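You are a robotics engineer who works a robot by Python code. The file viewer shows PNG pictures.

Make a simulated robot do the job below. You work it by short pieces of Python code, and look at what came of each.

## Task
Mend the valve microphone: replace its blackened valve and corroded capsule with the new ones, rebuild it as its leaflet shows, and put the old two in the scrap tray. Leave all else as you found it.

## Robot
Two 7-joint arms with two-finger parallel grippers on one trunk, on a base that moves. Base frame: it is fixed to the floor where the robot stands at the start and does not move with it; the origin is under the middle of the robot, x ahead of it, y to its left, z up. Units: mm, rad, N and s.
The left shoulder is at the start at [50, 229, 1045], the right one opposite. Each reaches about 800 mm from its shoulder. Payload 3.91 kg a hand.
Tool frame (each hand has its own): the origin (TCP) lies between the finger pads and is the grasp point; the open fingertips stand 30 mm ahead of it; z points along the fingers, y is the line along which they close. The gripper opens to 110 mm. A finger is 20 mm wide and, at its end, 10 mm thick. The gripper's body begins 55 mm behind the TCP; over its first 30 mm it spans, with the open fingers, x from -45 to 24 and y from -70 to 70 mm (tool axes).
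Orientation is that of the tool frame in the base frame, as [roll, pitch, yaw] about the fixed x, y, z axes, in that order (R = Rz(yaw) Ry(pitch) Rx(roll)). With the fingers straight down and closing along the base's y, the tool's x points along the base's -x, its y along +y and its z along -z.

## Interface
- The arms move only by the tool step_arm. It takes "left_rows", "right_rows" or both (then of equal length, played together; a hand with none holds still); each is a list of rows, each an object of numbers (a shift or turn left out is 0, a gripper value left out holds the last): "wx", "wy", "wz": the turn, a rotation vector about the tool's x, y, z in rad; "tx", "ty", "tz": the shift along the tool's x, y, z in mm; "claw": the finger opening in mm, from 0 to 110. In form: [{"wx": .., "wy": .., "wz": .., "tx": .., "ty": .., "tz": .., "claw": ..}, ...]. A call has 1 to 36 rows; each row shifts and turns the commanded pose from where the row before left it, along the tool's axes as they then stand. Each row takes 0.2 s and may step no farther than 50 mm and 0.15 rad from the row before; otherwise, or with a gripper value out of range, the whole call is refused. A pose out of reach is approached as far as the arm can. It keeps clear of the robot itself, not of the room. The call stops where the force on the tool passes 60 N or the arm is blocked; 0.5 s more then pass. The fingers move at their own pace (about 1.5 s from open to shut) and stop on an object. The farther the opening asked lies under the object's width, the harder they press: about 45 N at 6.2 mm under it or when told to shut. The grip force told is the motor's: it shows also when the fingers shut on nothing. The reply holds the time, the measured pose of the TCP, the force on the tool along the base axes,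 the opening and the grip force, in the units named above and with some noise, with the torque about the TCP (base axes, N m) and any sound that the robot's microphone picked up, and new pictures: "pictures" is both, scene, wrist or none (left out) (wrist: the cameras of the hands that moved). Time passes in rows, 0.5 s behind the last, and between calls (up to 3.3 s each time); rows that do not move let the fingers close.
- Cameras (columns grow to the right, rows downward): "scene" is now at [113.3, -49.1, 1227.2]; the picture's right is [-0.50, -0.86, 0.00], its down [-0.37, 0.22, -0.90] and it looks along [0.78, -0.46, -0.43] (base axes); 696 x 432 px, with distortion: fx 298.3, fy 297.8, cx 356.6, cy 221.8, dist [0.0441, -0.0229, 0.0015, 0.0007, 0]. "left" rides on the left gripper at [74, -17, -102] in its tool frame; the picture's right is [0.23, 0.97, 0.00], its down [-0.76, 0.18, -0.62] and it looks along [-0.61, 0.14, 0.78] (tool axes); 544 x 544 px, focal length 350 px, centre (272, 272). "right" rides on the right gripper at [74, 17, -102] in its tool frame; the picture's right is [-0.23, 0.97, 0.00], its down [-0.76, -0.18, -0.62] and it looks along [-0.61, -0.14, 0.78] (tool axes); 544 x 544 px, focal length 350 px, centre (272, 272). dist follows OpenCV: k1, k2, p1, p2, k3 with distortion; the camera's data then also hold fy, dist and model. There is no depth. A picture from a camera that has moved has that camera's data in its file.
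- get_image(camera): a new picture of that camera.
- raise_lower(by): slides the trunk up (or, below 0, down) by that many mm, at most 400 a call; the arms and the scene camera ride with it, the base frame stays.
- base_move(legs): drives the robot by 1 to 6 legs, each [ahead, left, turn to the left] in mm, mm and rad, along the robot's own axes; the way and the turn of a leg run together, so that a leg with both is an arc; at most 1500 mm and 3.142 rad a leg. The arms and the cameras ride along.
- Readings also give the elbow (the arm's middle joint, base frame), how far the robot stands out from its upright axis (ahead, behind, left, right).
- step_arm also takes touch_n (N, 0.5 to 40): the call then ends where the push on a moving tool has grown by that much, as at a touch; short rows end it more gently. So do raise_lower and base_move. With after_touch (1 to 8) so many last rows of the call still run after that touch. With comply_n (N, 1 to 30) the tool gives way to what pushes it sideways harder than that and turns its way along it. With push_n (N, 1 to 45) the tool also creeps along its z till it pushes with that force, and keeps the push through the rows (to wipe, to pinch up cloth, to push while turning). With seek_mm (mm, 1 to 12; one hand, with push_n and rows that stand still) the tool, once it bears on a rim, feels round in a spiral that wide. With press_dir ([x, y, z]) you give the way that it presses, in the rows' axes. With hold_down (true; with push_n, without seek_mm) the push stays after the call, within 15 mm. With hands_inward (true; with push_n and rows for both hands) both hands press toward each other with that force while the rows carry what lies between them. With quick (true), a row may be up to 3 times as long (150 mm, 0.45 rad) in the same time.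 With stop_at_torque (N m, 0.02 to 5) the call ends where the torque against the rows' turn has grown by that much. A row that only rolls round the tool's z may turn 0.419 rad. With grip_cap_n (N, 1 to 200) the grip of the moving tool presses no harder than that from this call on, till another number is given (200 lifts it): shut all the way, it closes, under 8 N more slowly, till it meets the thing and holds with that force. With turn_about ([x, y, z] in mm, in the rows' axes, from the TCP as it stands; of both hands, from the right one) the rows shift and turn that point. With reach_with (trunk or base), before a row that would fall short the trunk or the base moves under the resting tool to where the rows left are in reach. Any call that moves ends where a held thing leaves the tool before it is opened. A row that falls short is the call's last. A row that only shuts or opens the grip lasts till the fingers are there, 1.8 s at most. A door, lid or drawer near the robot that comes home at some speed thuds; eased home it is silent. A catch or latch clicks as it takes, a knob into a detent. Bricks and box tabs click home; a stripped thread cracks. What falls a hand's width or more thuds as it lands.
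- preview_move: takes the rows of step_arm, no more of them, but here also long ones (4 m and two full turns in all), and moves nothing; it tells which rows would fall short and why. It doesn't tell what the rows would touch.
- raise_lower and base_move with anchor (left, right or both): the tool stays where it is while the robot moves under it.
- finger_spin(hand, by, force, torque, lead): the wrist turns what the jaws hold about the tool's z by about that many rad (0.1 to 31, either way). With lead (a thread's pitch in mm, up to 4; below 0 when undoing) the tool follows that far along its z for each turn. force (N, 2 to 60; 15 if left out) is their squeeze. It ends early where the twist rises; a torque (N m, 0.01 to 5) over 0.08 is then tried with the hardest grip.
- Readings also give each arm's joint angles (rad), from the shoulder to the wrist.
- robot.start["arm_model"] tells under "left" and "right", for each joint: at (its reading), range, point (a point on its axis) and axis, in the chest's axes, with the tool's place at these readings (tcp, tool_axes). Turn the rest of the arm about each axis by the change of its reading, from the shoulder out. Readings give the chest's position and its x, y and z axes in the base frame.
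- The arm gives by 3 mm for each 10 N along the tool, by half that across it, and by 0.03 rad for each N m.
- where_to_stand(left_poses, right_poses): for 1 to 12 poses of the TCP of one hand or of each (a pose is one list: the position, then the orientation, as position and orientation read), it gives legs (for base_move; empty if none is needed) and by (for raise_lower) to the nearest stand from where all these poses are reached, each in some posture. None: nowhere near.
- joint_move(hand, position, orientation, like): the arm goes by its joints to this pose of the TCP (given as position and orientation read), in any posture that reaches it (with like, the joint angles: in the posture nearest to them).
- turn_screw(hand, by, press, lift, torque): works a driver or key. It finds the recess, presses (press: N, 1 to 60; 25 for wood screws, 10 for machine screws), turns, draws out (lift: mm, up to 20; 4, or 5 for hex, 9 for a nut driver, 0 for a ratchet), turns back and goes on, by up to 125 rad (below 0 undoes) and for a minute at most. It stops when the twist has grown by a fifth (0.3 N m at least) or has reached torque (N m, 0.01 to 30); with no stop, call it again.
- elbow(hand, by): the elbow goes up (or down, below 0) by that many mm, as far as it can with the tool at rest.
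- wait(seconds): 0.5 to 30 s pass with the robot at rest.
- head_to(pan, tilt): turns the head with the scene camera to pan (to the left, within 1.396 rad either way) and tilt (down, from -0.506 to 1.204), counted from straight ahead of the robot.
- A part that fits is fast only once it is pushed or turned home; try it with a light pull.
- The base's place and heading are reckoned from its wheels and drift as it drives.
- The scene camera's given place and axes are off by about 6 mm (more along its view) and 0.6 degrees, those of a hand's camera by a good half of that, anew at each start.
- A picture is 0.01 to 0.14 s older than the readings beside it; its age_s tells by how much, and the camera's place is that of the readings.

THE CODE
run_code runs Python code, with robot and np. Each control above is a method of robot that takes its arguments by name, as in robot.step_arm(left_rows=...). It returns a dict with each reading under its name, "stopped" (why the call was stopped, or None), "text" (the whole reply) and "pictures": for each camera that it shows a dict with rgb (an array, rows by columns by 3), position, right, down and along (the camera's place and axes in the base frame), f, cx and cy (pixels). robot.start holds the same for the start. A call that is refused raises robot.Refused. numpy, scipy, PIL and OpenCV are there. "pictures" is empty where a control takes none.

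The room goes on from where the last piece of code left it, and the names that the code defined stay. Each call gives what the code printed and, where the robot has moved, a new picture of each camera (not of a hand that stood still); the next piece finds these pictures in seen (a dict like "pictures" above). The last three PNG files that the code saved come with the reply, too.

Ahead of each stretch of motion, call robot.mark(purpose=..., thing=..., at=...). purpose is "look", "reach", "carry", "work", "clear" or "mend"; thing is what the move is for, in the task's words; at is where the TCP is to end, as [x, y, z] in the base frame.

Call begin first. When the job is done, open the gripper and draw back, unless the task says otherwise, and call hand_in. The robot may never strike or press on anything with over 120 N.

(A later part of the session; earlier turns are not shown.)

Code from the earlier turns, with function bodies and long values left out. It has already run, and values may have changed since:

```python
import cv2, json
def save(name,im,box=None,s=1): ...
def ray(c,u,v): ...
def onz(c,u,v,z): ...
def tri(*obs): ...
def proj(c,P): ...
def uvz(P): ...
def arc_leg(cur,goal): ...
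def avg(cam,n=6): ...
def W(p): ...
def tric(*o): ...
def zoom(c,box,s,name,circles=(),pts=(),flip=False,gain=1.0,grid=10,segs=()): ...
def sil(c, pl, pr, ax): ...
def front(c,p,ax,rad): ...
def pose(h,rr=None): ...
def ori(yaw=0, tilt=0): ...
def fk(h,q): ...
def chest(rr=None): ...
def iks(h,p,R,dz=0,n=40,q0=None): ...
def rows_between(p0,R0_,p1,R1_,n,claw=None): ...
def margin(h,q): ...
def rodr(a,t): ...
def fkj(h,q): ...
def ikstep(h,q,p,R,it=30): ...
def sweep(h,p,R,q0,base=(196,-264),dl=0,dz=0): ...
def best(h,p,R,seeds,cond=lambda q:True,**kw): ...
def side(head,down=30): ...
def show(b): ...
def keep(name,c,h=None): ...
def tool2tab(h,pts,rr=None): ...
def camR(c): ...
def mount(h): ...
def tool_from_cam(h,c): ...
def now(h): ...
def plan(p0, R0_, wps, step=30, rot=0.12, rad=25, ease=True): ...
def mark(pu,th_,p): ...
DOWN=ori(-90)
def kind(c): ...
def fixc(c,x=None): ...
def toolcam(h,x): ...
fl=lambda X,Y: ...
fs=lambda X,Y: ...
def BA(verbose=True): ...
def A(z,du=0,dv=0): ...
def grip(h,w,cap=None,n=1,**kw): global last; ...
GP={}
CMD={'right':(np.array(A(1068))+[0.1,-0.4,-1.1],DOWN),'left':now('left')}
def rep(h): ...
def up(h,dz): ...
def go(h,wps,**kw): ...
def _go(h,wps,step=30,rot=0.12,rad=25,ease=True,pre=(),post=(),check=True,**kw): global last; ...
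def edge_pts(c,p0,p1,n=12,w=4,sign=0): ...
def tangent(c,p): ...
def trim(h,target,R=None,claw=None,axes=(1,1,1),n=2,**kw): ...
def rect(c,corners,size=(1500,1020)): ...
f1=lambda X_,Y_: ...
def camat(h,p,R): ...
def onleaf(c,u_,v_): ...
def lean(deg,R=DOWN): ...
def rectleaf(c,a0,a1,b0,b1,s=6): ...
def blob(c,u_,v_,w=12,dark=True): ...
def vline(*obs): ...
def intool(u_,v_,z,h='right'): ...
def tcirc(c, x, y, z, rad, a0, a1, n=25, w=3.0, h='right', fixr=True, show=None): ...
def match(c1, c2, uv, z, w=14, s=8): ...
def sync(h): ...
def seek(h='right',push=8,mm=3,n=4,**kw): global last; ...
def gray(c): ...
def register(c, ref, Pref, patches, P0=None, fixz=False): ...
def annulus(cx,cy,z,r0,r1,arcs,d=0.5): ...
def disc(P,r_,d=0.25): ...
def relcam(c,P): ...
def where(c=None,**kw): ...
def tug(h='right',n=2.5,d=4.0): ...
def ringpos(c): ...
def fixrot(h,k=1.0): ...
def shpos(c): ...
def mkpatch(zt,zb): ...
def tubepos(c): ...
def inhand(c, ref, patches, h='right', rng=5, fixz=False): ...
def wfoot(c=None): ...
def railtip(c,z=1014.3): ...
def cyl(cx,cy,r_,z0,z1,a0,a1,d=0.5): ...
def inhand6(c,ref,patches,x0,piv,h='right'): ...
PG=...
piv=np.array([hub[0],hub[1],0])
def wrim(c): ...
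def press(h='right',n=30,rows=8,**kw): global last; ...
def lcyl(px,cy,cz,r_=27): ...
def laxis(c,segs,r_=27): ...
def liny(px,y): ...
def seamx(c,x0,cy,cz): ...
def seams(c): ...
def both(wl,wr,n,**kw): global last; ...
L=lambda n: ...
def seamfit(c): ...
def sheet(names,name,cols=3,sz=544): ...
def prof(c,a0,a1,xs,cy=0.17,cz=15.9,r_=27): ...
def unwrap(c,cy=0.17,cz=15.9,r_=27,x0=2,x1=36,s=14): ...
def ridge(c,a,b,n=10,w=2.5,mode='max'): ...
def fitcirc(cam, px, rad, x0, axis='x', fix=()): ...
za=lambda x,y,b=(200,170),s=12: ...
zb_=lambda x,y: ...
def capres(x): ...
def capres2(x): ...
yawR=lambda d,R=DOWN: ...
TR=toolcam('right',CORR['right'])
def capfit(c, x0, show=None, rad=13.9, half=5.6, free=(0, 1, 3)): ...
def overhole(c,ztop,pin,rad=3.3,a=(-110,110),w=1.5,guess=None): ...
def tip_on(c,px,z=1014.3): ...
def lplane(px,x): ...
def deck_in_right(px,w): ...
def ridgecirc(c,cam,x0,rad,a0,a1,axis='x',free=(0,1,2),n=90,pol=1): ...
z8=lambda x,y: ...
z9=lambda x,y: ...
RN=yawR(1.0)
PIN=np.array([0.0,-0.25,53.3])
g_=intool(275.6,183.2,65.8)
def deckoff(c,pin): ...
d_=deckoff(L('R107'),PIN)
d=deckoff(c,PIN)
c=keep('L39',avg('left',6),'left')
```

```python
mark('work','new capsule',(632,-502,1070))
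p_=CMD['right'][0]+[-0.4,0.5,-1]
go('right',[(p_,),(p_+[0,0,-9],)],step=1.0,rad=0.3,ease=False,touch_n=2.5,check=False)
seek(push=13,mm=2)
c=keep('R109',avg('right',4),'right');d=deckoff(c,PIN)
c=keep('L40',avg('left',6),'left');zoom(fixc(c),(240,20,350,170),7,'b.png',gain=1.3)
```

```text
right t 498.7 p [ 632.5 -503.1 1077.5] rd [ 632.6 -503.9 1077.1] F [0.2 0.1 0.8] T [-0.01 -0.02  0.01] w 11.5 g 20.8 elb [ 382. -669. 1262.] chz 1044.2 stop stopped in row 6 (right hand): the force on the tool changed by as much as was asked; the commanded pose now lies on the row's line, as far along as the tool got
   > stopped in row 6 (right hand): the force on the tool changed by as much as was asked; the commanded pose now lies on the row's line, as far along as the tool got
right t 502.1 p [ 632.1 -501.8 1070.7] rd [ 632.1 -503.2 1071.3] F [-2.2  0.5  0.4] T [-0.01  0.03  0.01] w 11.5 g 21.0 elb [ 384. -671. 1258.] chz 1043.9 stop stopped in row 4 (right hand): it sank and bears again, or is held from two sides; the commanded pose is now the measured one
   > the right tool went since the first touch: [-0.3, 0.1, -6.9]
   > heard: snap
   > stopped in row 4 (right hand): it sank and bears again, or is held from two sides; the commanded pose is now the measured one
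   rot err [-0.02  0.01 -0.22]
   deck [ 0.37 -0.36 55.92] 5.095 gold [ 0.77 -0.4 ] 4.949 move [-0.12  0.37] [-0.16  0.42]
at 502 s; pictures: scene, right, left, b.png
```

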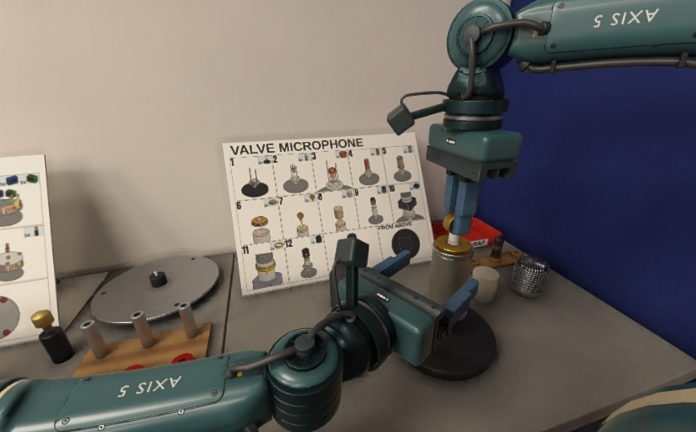

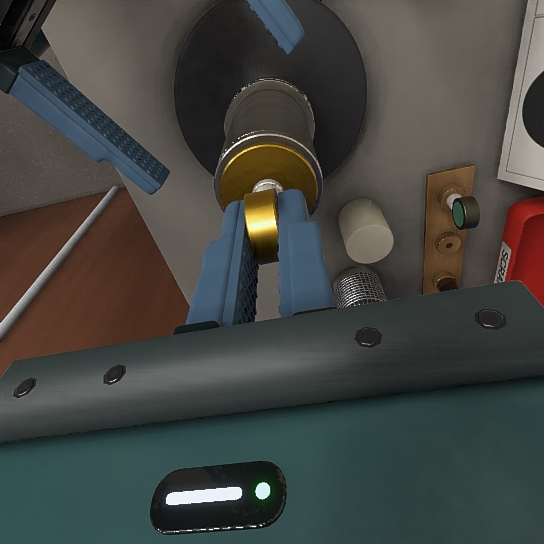

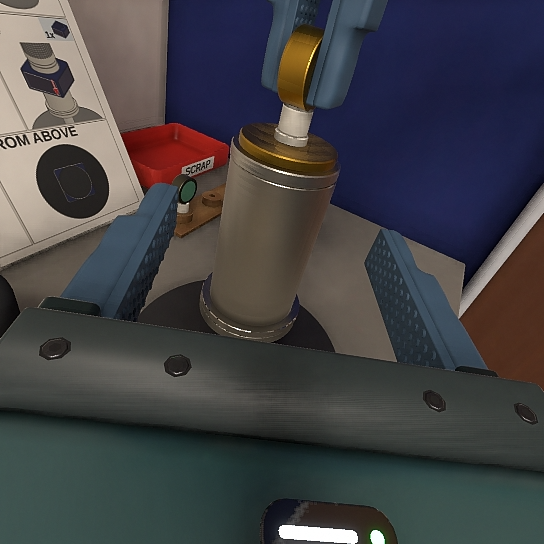

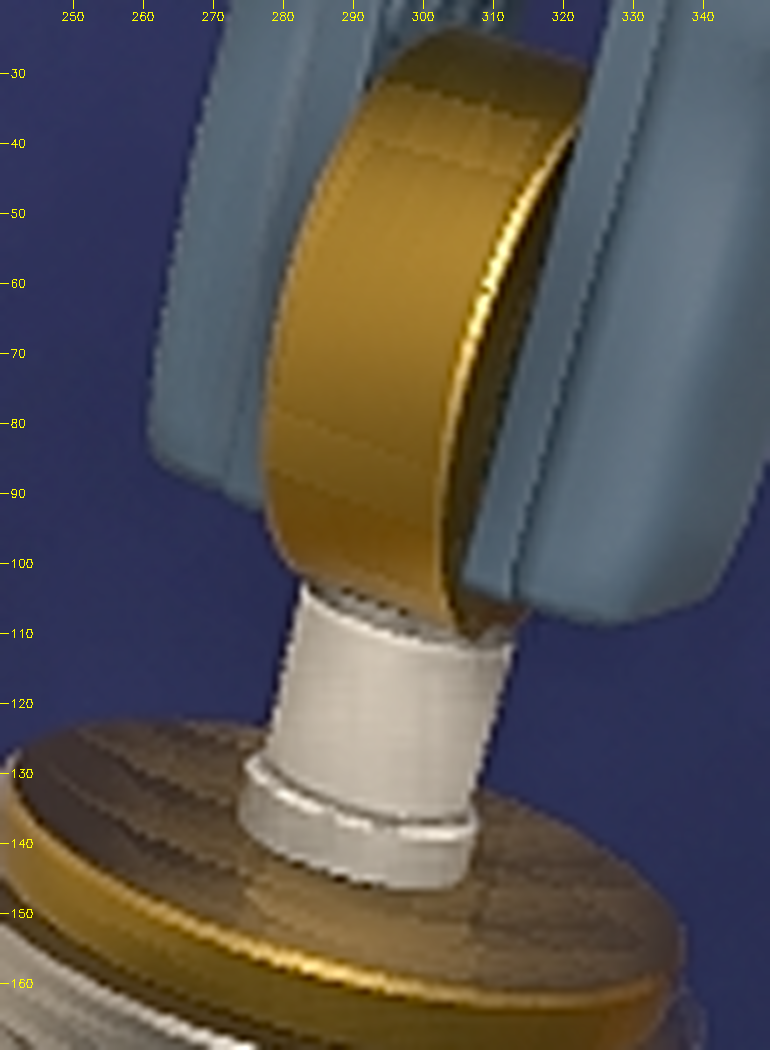

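```python
ok=tug(n=2.5,d=4.0);print(ok)
c=keep('L41',avg('left',6),'left');zoom(fixc(c),(240,70,350,170),6,'b.png',gain=1.3)
```

```text
right t 503.5 p [ 632.2 -501.7 1070.8] rd [ 632.2 -503.2 1071.3] F [-3.1 -0.5  0.2] T [ 0.03  0.03 -0.02] w 11.5 g 21.0 elb [ 384. -671. 1258.] chz 1044.2 stop stopped in row 5 (right hand): the force on the tool changed by as much as was asked; the commanded pose now lies on the row's line, as far along as the tool got
   > stopped in row 5 (right hand): the force on the tool changed by as much as was asked; the commanded pose now lies on the row's line, as far along as the tool got
   rose 0.0
True
at 504 s; pictures: scene, b.png
```

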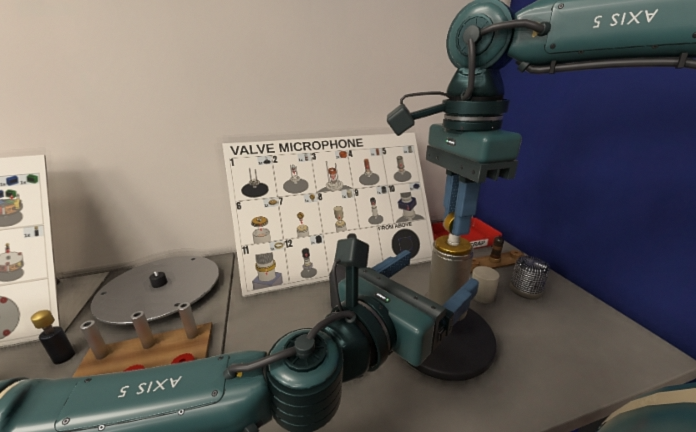

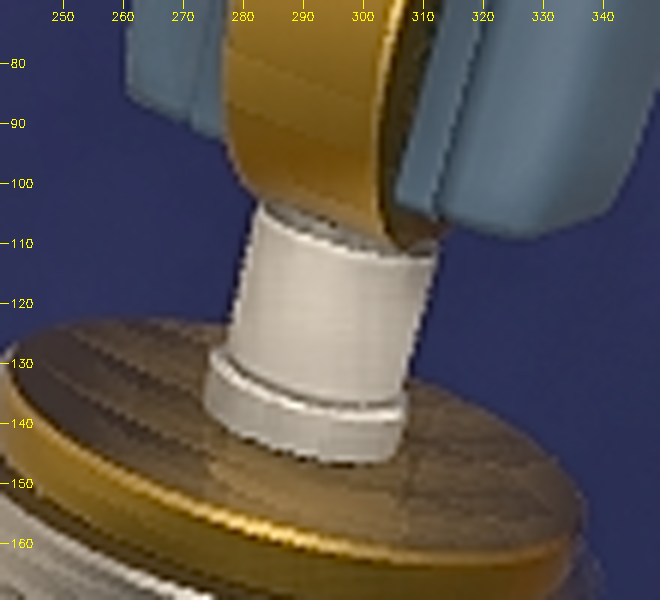

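```python
mark('clear','new capsule',up('right',45))
grip('right',28)
mark('reach','inner screen',(699.5,-631,898.3))
go('right',[(up('right',50),DOWN,34),((675,-585,1115),DOWN,60),((699.5,-631,1010),DOWN,62),((699.5,-631,940),DOWN,62)],step=40,rad=35)
c=keep('R110',avg('right',4),'right');zt=(now('right')[0][2]+pose('right')[0][2])/2-901.3
h_=tcirc(c,0,0,zt,21.8,100,260,w=5);print(h_)
R_=now('right')[1];d=R_@np.array([h_[0],h_[1],0]);print(d)
zoom(fixc(c),(190,100,350,280),5,'a.png',gain=1.3)
```

```text
right t 504.1 p [ 633.1 -503.1 1071. ] rd [ 633.6 -502.8 1070.4] F [ 0.4 -0.2 -0.5] T [0.04 0.01 0.  ] w 28.6 g 0.1 elb [ 383. -672. 1257.] chz 1044.2 stop None
right t 506.6 p [ 701.4 -632.4  939.6] rd [ 701.3 -632.1  939.6] F [ 0.5 -0.4  0. ] T [ 0.    0.01 -0.01] w 61.9 g 0.1 elb [ 414. -718. 1176.] chz 1044.2 stop None
   err [ 1.9 -1.4 -0.4] [-0.03 -0.21 -0.1 ]
[ 1.1  -1.29 21.8   0.07]
[-1.288  1.102 -0.005]
at 507 s; pictures: scene, right, left, a.png
```

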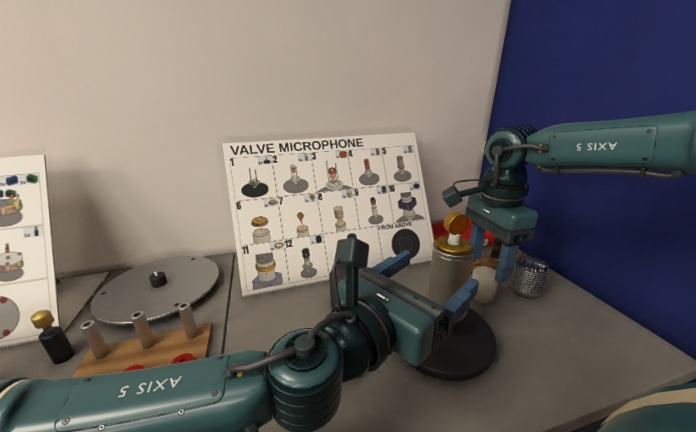

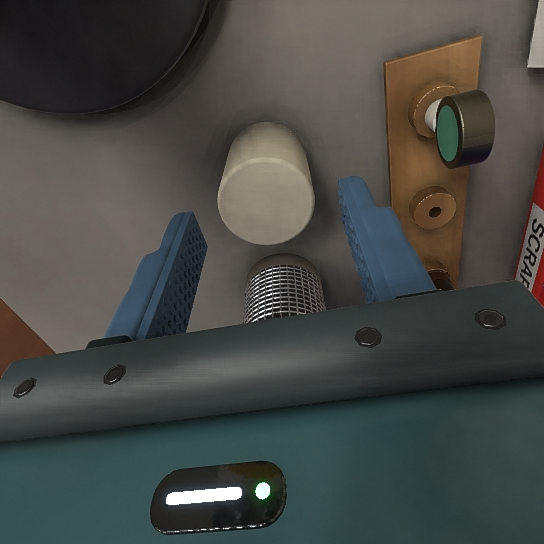

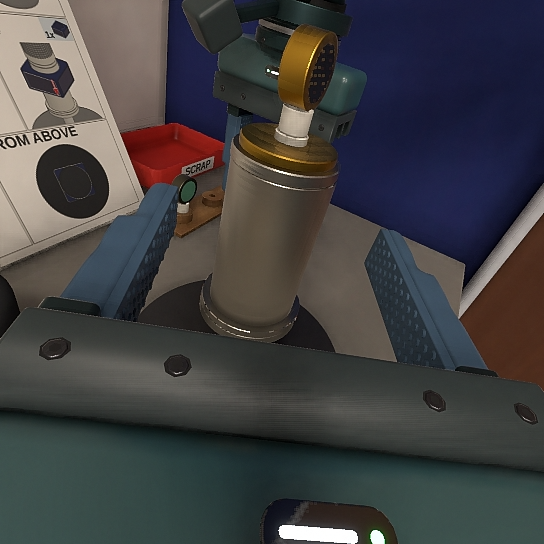

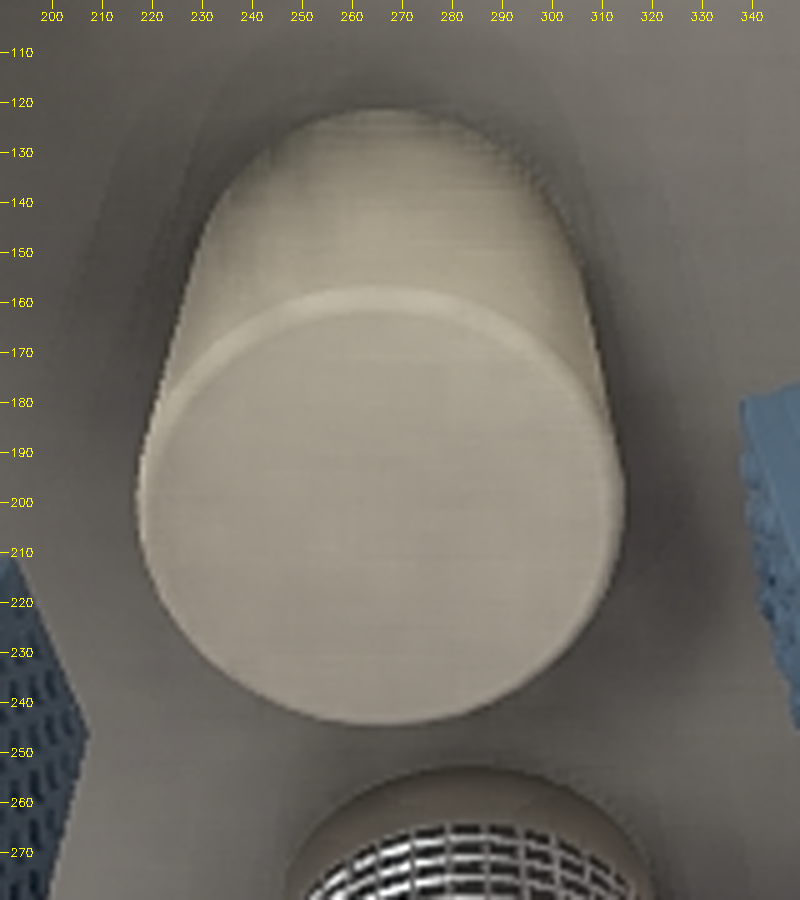

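```python
zoom(fixc(seen['left']),(265,15,350,125),8,'c.png',gain=1.3)
go('right',[(CMD['right'][0]+[-0.7,0.8,-41.3],DOWN,54)],step=14)
grip('right',34,cap=10,n=2)
c=keep('R111',avg('right',4),'right');zt=(now('right')[0][2]+pose('right')[0][2])/2-849
SB=tcirc(c,0,0,zt,22.3,-70,70,w=2);print(zt,tcirc(c,0,0,zt-52.3,21.8,-100,-260),SB)
mark('carry','inner screen',(632,-502,1069.4))
go('right',[(up('right',90),DOWN),((685,-600,1130),DOWN),((636,-510,1150),DOWN),((633.5,-502,1124),DOWN)],step=40,rad=35)
c=keep('R112',avg('right',4),'right');SP_=np.array([SB[0],SB[1],zt]);d=deckoff(c,SP_)
zoom(fixc(c),(190,80,350,240),5,'a.png',gain=1.3)
```

```text
Traceback (most recent call last):
  File "code171", line 1, in <module>
    zoom(fixc(seen['left']),(265,15,350,125),8,'c.png',gain=1.3)
         ~~~~^^^^^^^^^^^^^^
  File "code20", line 5, in fixc
    x=CORR[kind(c)] if x is None else x
           ~~~~^^^
  File "code20", line 3, in kind
    def kind(c): return 'scene' if 'dist' in c else c['hand']
                                                    ~^^^^^^^^
KeyError: 'hand'
at 507 s; pictures: none, as the robot has not moved
```

```python
c=keep('L42',avg('left',6),'left');zoom(fixc(c),(265,15,350,125),8,'c.png',gain=1.3)
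go('right',[(CMD['right'][0]+[-0.7,0.8,-41.3],DOWN,54)],step=14)
grip('right',34,cap=10,n=2)
c=keep('R111',avg('right',4),'right');zt=(now('right')[0][2]+pose('right')[0][2])/2-849
SB=tcirc(c,0,0,zt,22.3,-70,70,w=2);print(zt,tcirc(c,0,0,zt-52.3,21.8,-100,-260),SB)
mark('carry','inner screen',(632,-502,1069.4))
go('right',[(up('right',90),DOWN),((690,-610,1130),DOWN),((636,-510,1150),DOWN),((633.5,-502,1124),DOWN)],step=40,rad=35)
c=keep('R112',avg('right',4),'right');SP_=np.array([SB[0],SB[1],zt]);d=deckoff(c,SP_)
zoom(fixc(c),(190,80,350,240),5,'a.png',gain=1.3)
```

```text
right t 508.0 p [ 699.  -632.5  898.4] rd [ 699.7 -630.2  897.3] F [0.4 0.1 0. ] T [-0.01  0.02  0.01] w 54.3 g 0.1 elb [ 419. -723. 1161.] chz 1044.2 stop None
   err [ 0.2 -2.3 -0.3] [ 0.06 -0.23 -0.2 ]
right t 509.1 p [ 699.1 -632.5  898.3] rd [ 699.8 -630.1  897.3] F [ 0.6 -0.   0.5] T [-0.   -0.01 -0.02] w 44.4 g 6.6 elb [ 423. -723. 1163.] chz 1044.2 stop None
48.8237608424306 [ 2.15 -0.24 21.8   0.11] [ 0.96 -0.46 22.3   0.06]
right t 511.8 p [ 631.6 -502.7 1127.6] rd [ 632.6 -501.8 1127.5] F [ 0.2 -0.6  0. ] T [-0.01 -0.01 -0.01] w 44.4 g 7.6 elb [ 378. -661. 1272.] chz 1044.2 stop None
   err [-1.9 -0.7  3.6] [-0.09 -0.14 -0.15]
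   deck [  0.29  -0.98 112.43] 4.965 gold [ 0.71 -0.95] 4.798 move [-0.37 -0.76] [-0.35 -0.69]
at 512 s; pictures: scene, right, c.png, a.png
```

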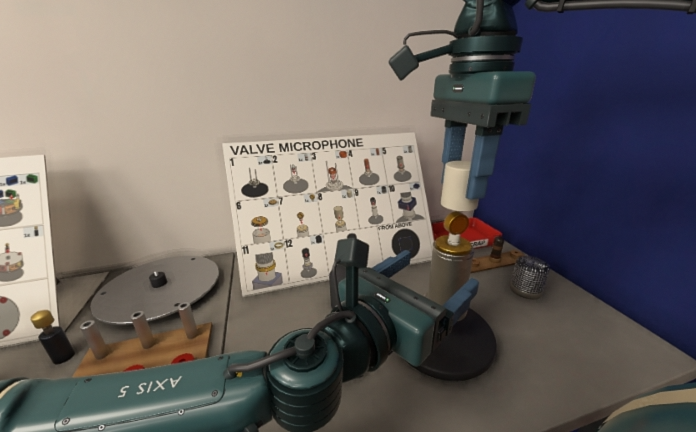

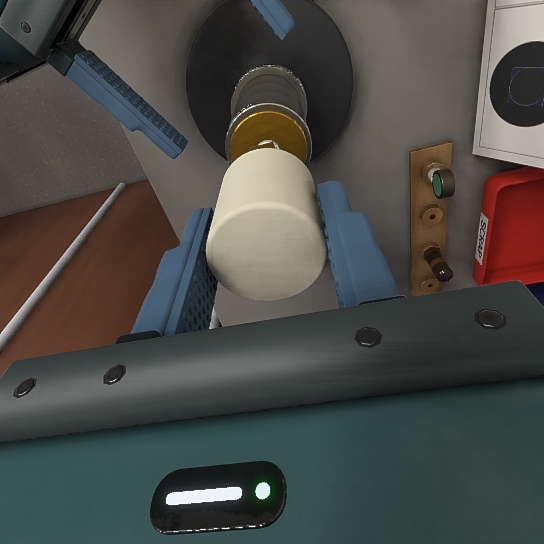

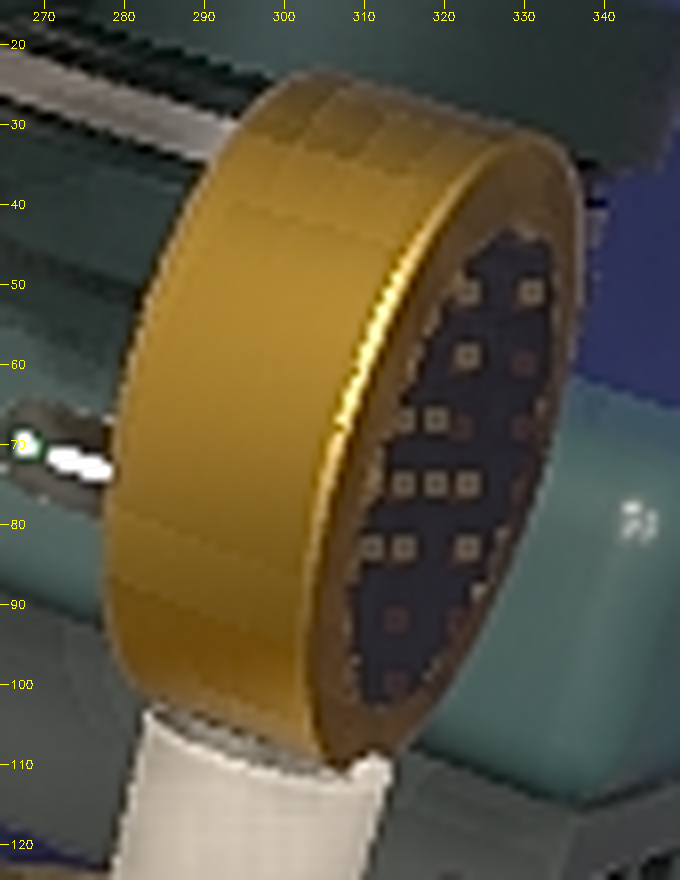

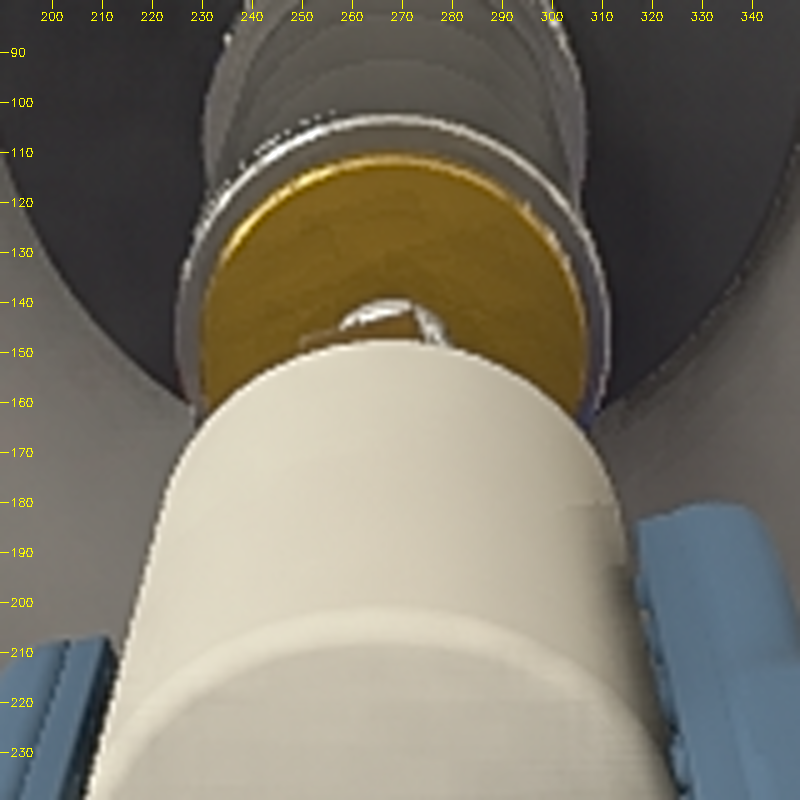

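```python
go('right',[(CMD['right'][0]+[-0.4,-0.4,-50],DOWN)],step=10)
c=keep('R113',avg('right',4),'right');d=deckoff(c,SP_)
print(tcirc(c,SB[0],SB[1],SP_[2],22.3,-70,70,w=1.2))
zoom(fixc(c),(190,100,350,240),6,'a.png',gain=1.3)
c=keep('L43',avg('left',6),'left');zoom(fixc(c),(220,90,380,200),7,'b.png',gain=1.3)
```

```text
right t 513.5 p [ 632.3 -501.3 1075.7] rd [ 632.5 -502.5 1073.6] F [ 0.2  0.3 -0.3] T [-0.01  0.01  0.03] w 44.4 g 7.6 elb [ 379. -673. 1256.] chz 1044.2 stop None
   err [-0.8  1.1  1.7] [ 0.05 -0.16 -0.16]
   deck [ 0.56 -1.42 59.55] 5.006 gold [-2.32 -1.1 ] 5.232 move [-0.93 -0.39] [-0.63 -3.62]
[ 1.08 -0.38 22.3   0.04]
at 514 s; pictures: scene, right, a.png, b.png
```

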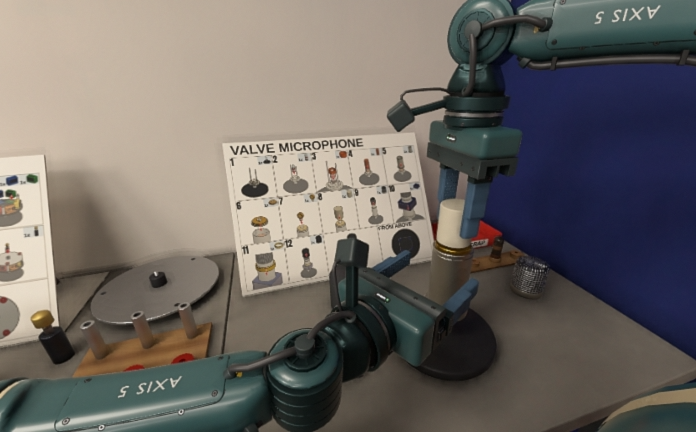

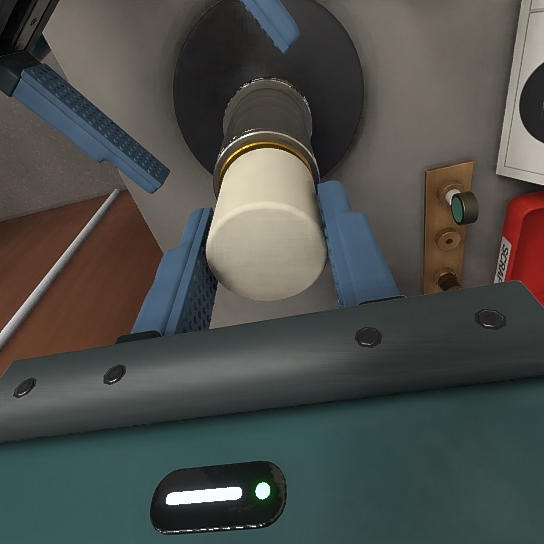

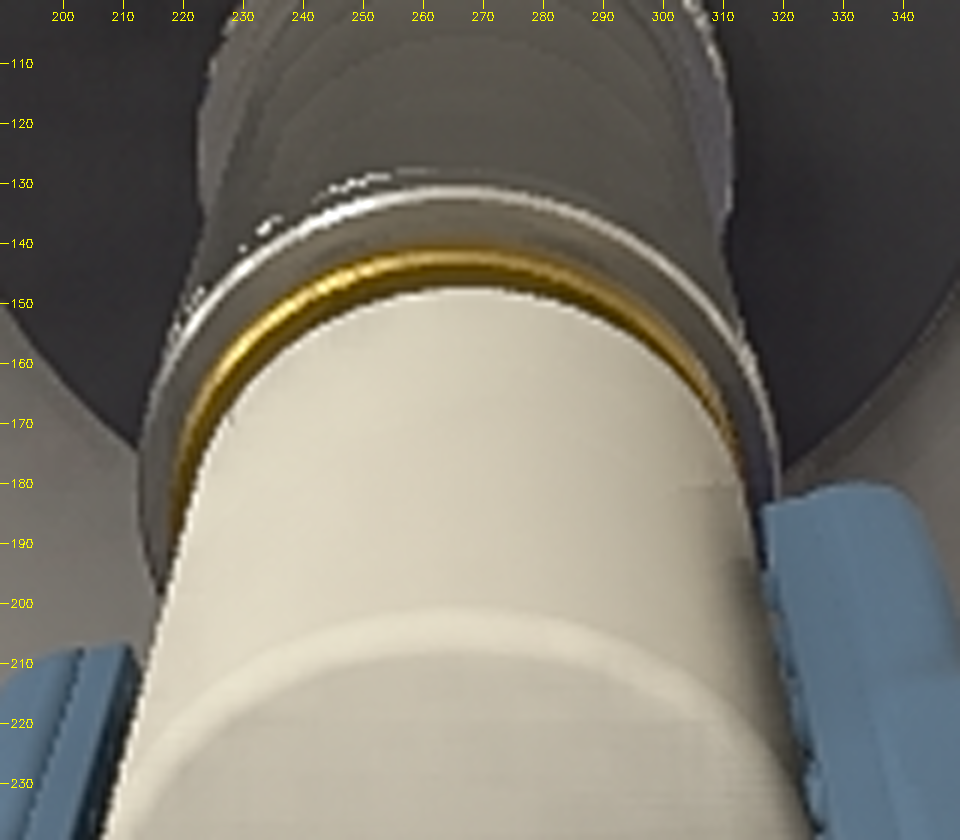

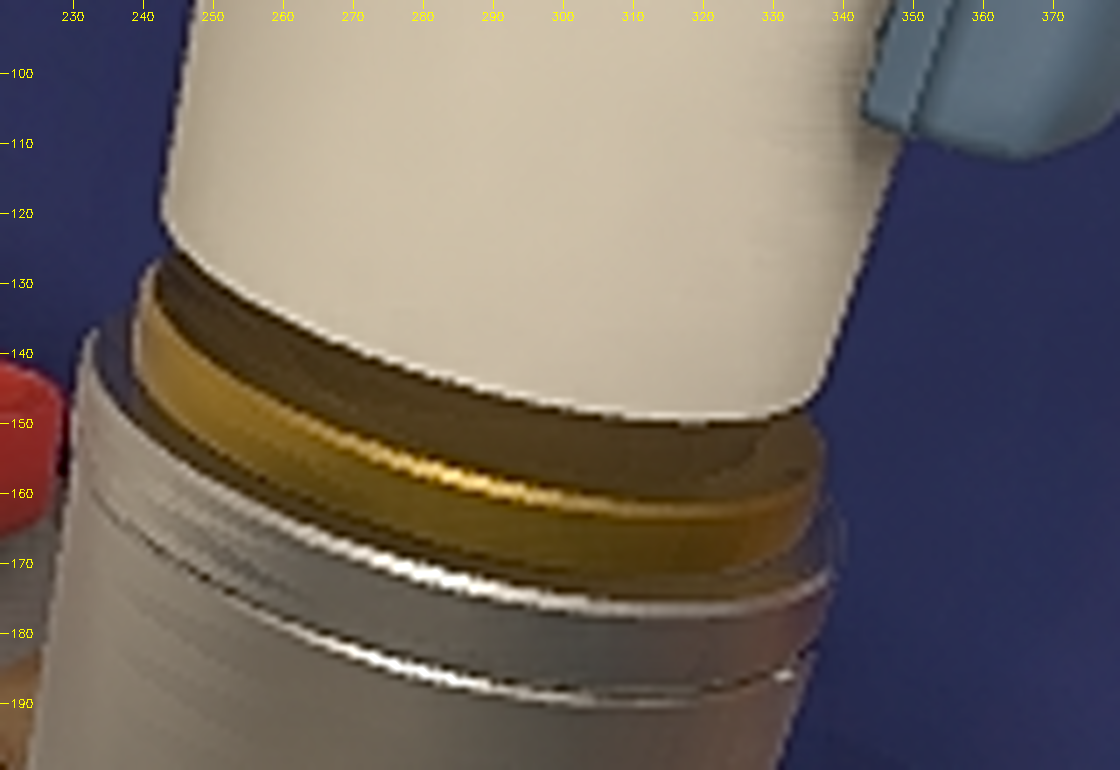

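```python
p_=CMD['right'][0]+[-0.6,-0.3,-1.2]
go('right',[(p_,),(p_+[0,0,-9],)],step=1.2,rad=0.3,ease=False,touch_n=1.5,check=False)
c=keep('R114',avg('right',4),'right');zt=(now('right')[0][2]+pose('right')[0][2])/2-1015.1
print(ridgecirc(c,TR,[0.8,-0.4,zt,0,0],26.6,-62,55,'z',(0,1)),tcirc(c,SB[0],SB[1],zt-5.2,22.4,-70,70,w=0.8))
zoom(fixc(c),(190,110,350,230),7,'a.png',gain=1.3)
c=keep('L44',avg('left',6),'left');zoom(fixc(c),(220,90,380,200),7,'b.png',gain=1.3)
```

```text
right t 515.4 p [ 632.2 -503.4 1068.7] rd [ 632.5 -502.2 1068.8] F [-0.1  0.2  0.3] T [ 0.03 -0.02 -0.02] w 44.4 g 7.8 elb [ 383. -676. 1256.] chz 1044.2 stop stopped in row 7 (right hand): the force on the tool changed by as much as was asked; the commanded pose now lies on the row's line, as far along as the tool got
   > stopped in row 7 (right hand): the force on the tool changed by as much as was asked; the commanded pose now lies on the row's line, as far along as the tool got
(array([-30.79, -11.9 ,  53.64,   0.  ,   0.  ]), np.float64(5.348)) [ 1.08 -0.32 22.4   0.04]
at 515 s; pictures: scene, right, a.png, b.png
```

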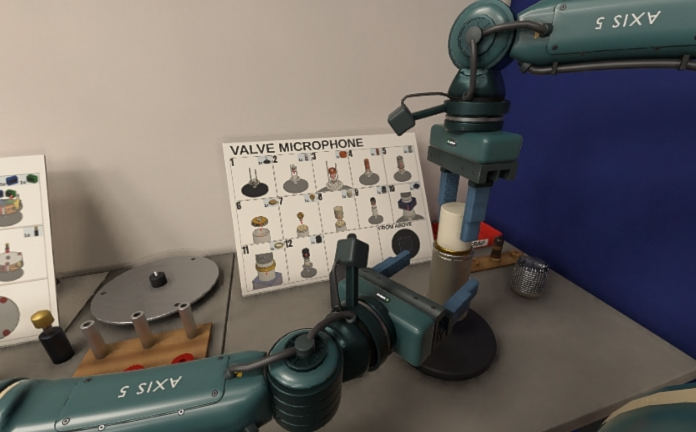

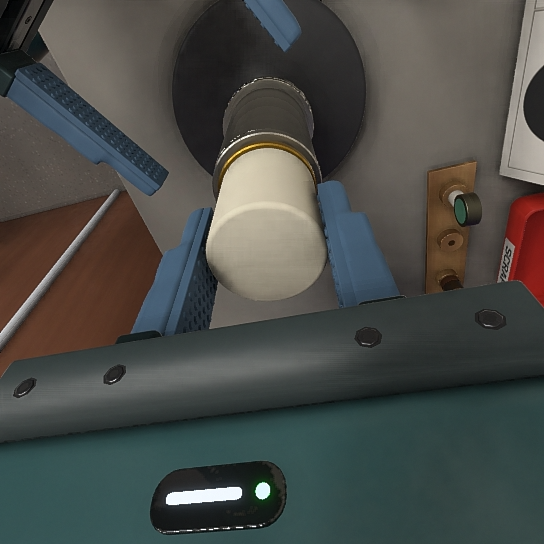

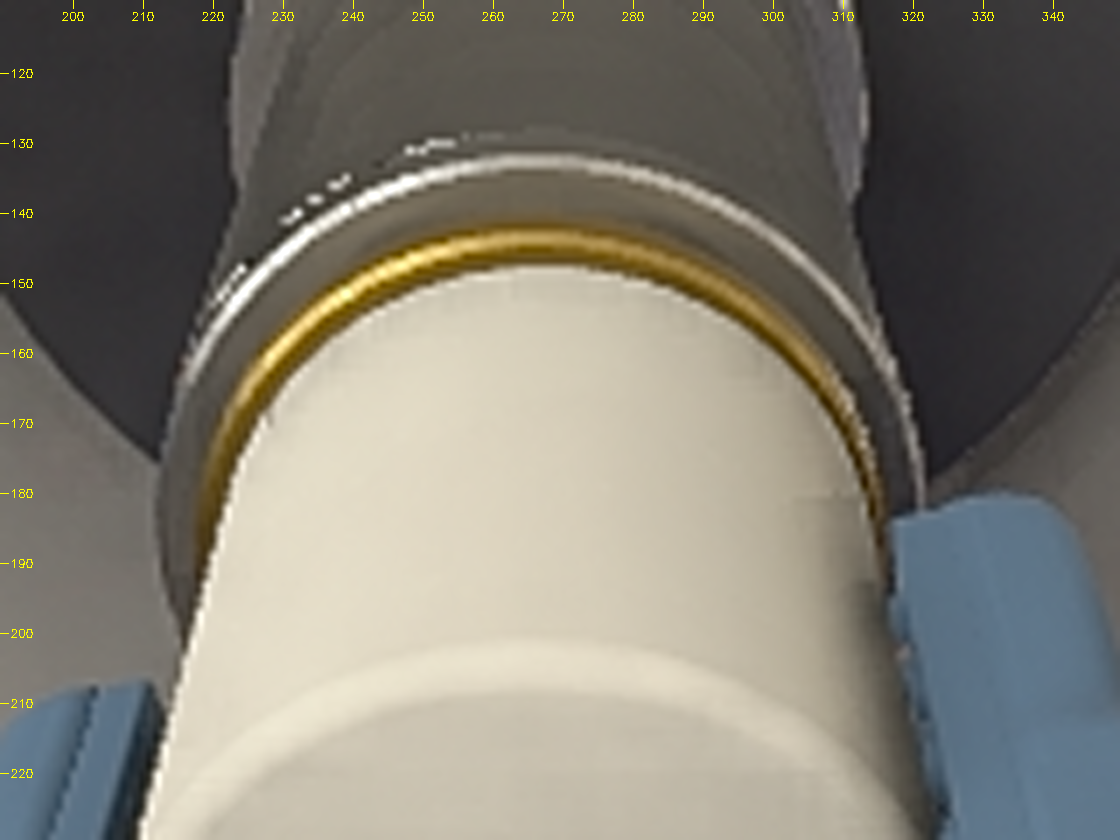

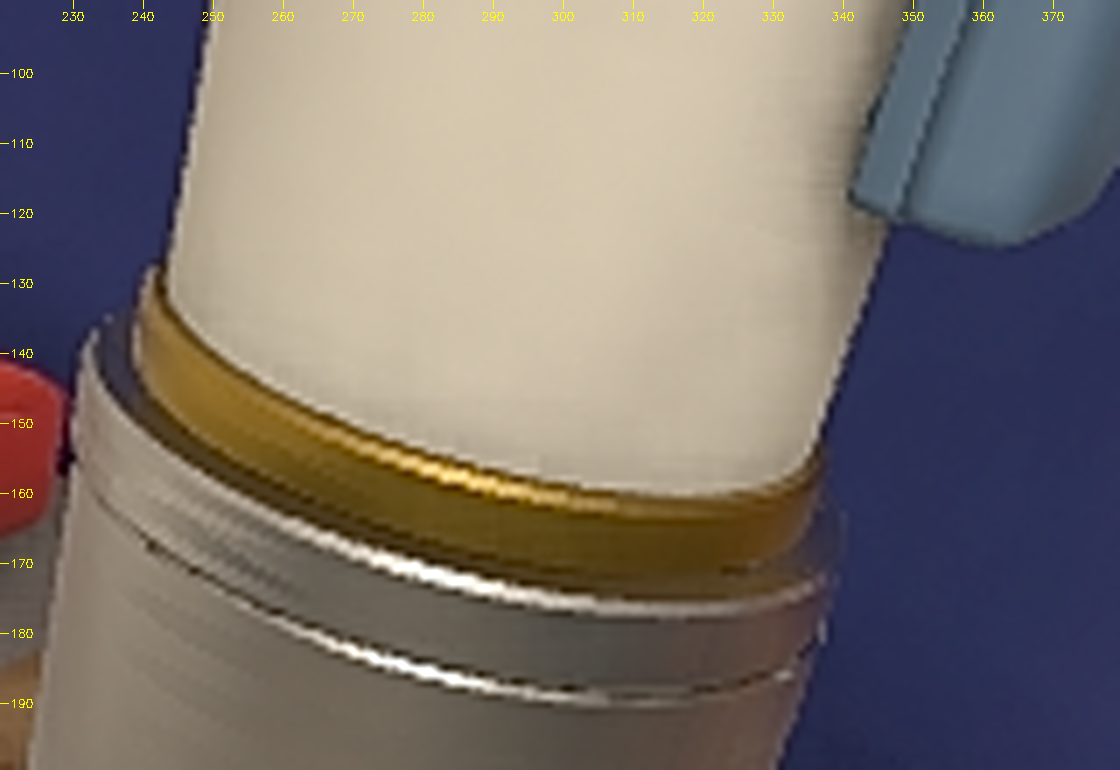

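```python
mark('clear','inner screen',up('right',50))
grip('right',58)
mark('reach','grille',(690,-722,897))
go('right',[(up('right',58),DOWN,60),((672,-640,1115),DOWN,68),((689,-721,1020),DOWN,68),((689,-721,950),DOWN,68)],step=40,rad=35)
c=keep('R115',avg('right',4),'right');zt=(now('right')[0][2]+pose('right')[0][2])/2-912.3
x=inhand6(c,L('R80'),[Q+[0.87,0,19] for Q in PG],[0,0,zt+7],piv)
zoom(fixc(c),(190,100,350,280),5,'a.png',gain=1.3,circles=[(690,-721.8,849,27)],pts=[(690,-721.8,912.3)])
c=keep('L45',avg('left',6),'left');zoom(fixc(c),(220,0,380,200),5,'b.png',gain=1.3)
```

```text
right t 515.9 p [ 632.2 -503.5 1068.6] rd [ 632.6 -502.2 1068.8] F [-0.5 -0.2  0.4] T [-0.01 -0.03  0.02] w 58.6 g 0.1 elb [ 383. -676. 1256.] chz 1044.2 stop None
right t 518.8 p [ 688.  -722.   949.2] rd [ 687.8 -722.6  950.4] F [-0.2 -1.  -1.2] T [ 0.01 -0.   -0.01] w 68.5 g 0.1 elb [ 390. -744. 1133.] chz 1044.2 stop None
   err [-1.  -1.  -0.8] [ 0.15 -0.16 -0.18]
   in hand xyz,yaw,tilt [-0.84  2.27 45.18 -0.09 -1.36] [0.99 0.61 0.91 0.94]
at 519 s; pictures: scene, right, left, a.png, b.png
```

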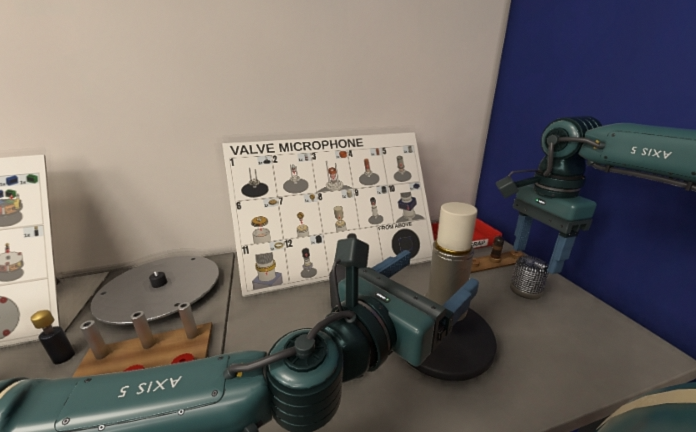

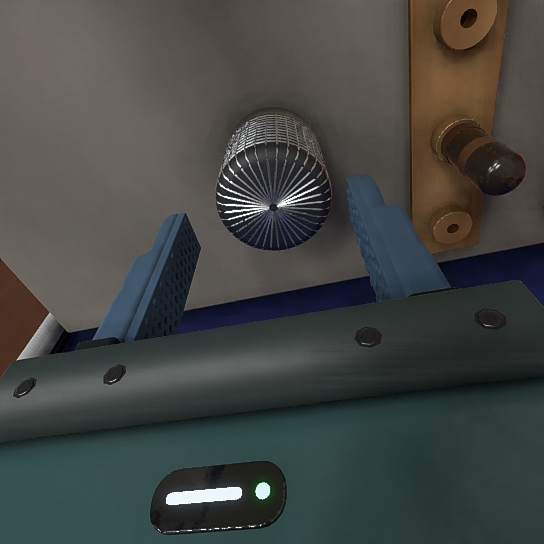

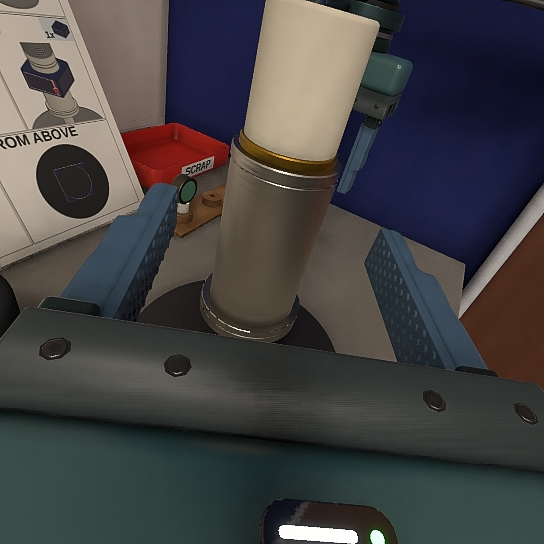

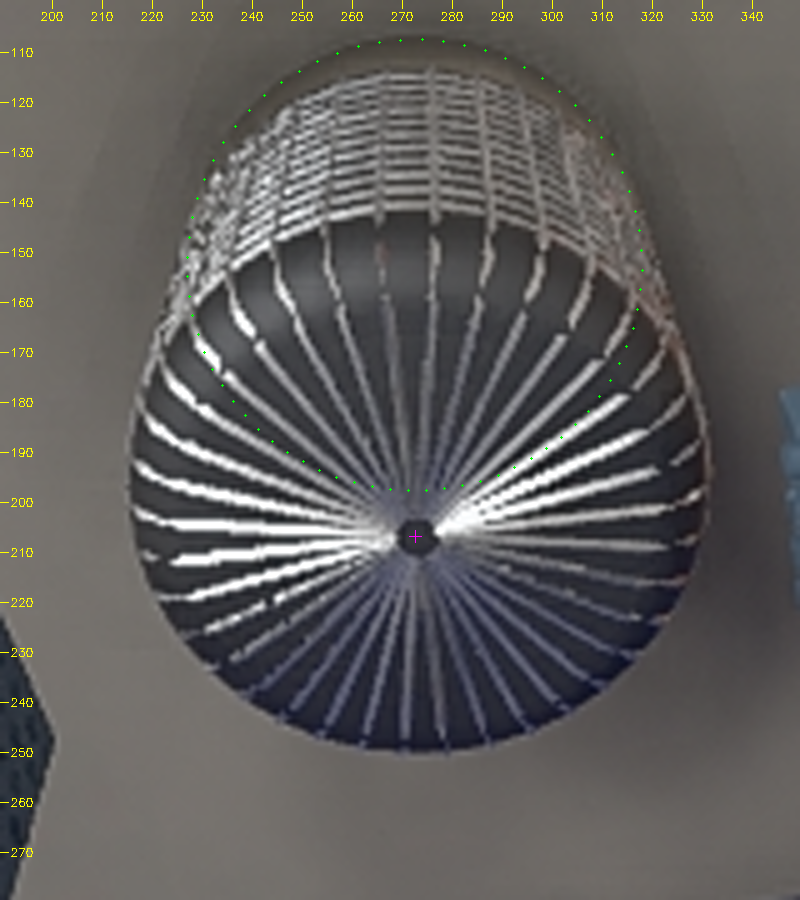

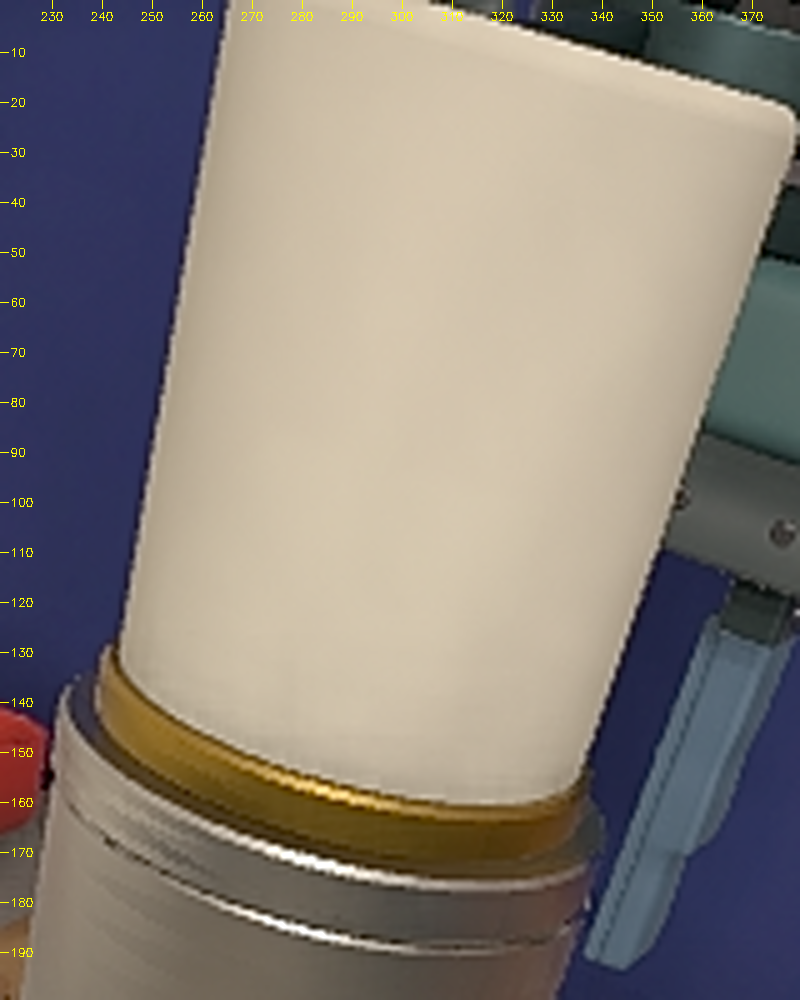

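```python
go('right',[(CMD['right'][0]+[1.6,0.3,-53],DOWN,62)],step=14)
c=keep('R116',avg('right',4),'right');zt=(now('right')[0][2]+pose('right')[0][2])/2-912.3
def hubpx(c,guess):
    g_=cv2.GaussianBlur(gray(c).astype(np.float32),(0,0),0.7);x0,y0=np.round(guess).astype(int);w=g_[y0-9:y0+10,x0-9:x0+10]
    dg=cv2.GaussianBlur(g_,(0,0),5)-cv2.GaussianBlur(g_,(0,0),2.0);w=cv2.resize(dg[y0-9:y0+10,x0-9:x0+10],None,fx=10,fy=10,interpolation=cv2.INTER_CUBIC)
    j,i=np.unravel_index(w.argmax(),w.shape);return np.array([x0-9+(i+.5)/10-.5,y0-9+(j+.5)/10-.5])
hp=hubpx(c,proj(TR,np.array([0,0,zt])));print(zt,hp,intool(*hp,zt))
print(tcirc(c,0,0,zt+63.3,27,-60,60,w=2))
x=inhand6(c,L('R80'),[Q+[0.87,0,19] for Q in PG],[-0.9,0,zt+7],piv)
zoom(fixc(c),(180,110,360,340),4,'a.png',gain=1.3)
```

```text
right t 520.5 p [ 690.4 -721.4  899.1] rd [ 690.4 -720.5  898.5] F [-0.2  0.6  0.1] T [-0.   -0.01  0.02] w 62.8 g 0.0 elb [ 393. -751. 1114.] chz 1044.2 stop None
   err [-0.2 -0.7  2.1] [ 0.19 -0.19 -0.17]
-13.499519545039561 [265.55 282.55] [ -1.576  -0.989 -13.5  ]
[-0.73 -0.57 27.    0.1 ]
   in hand xyz,yaw,tilt [-1.6  -0.24 -7.04 -0.44 -1.68] [0.99 0.9  0.97 0.98]
at 520 s; pictures: scene, right, a.png
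```

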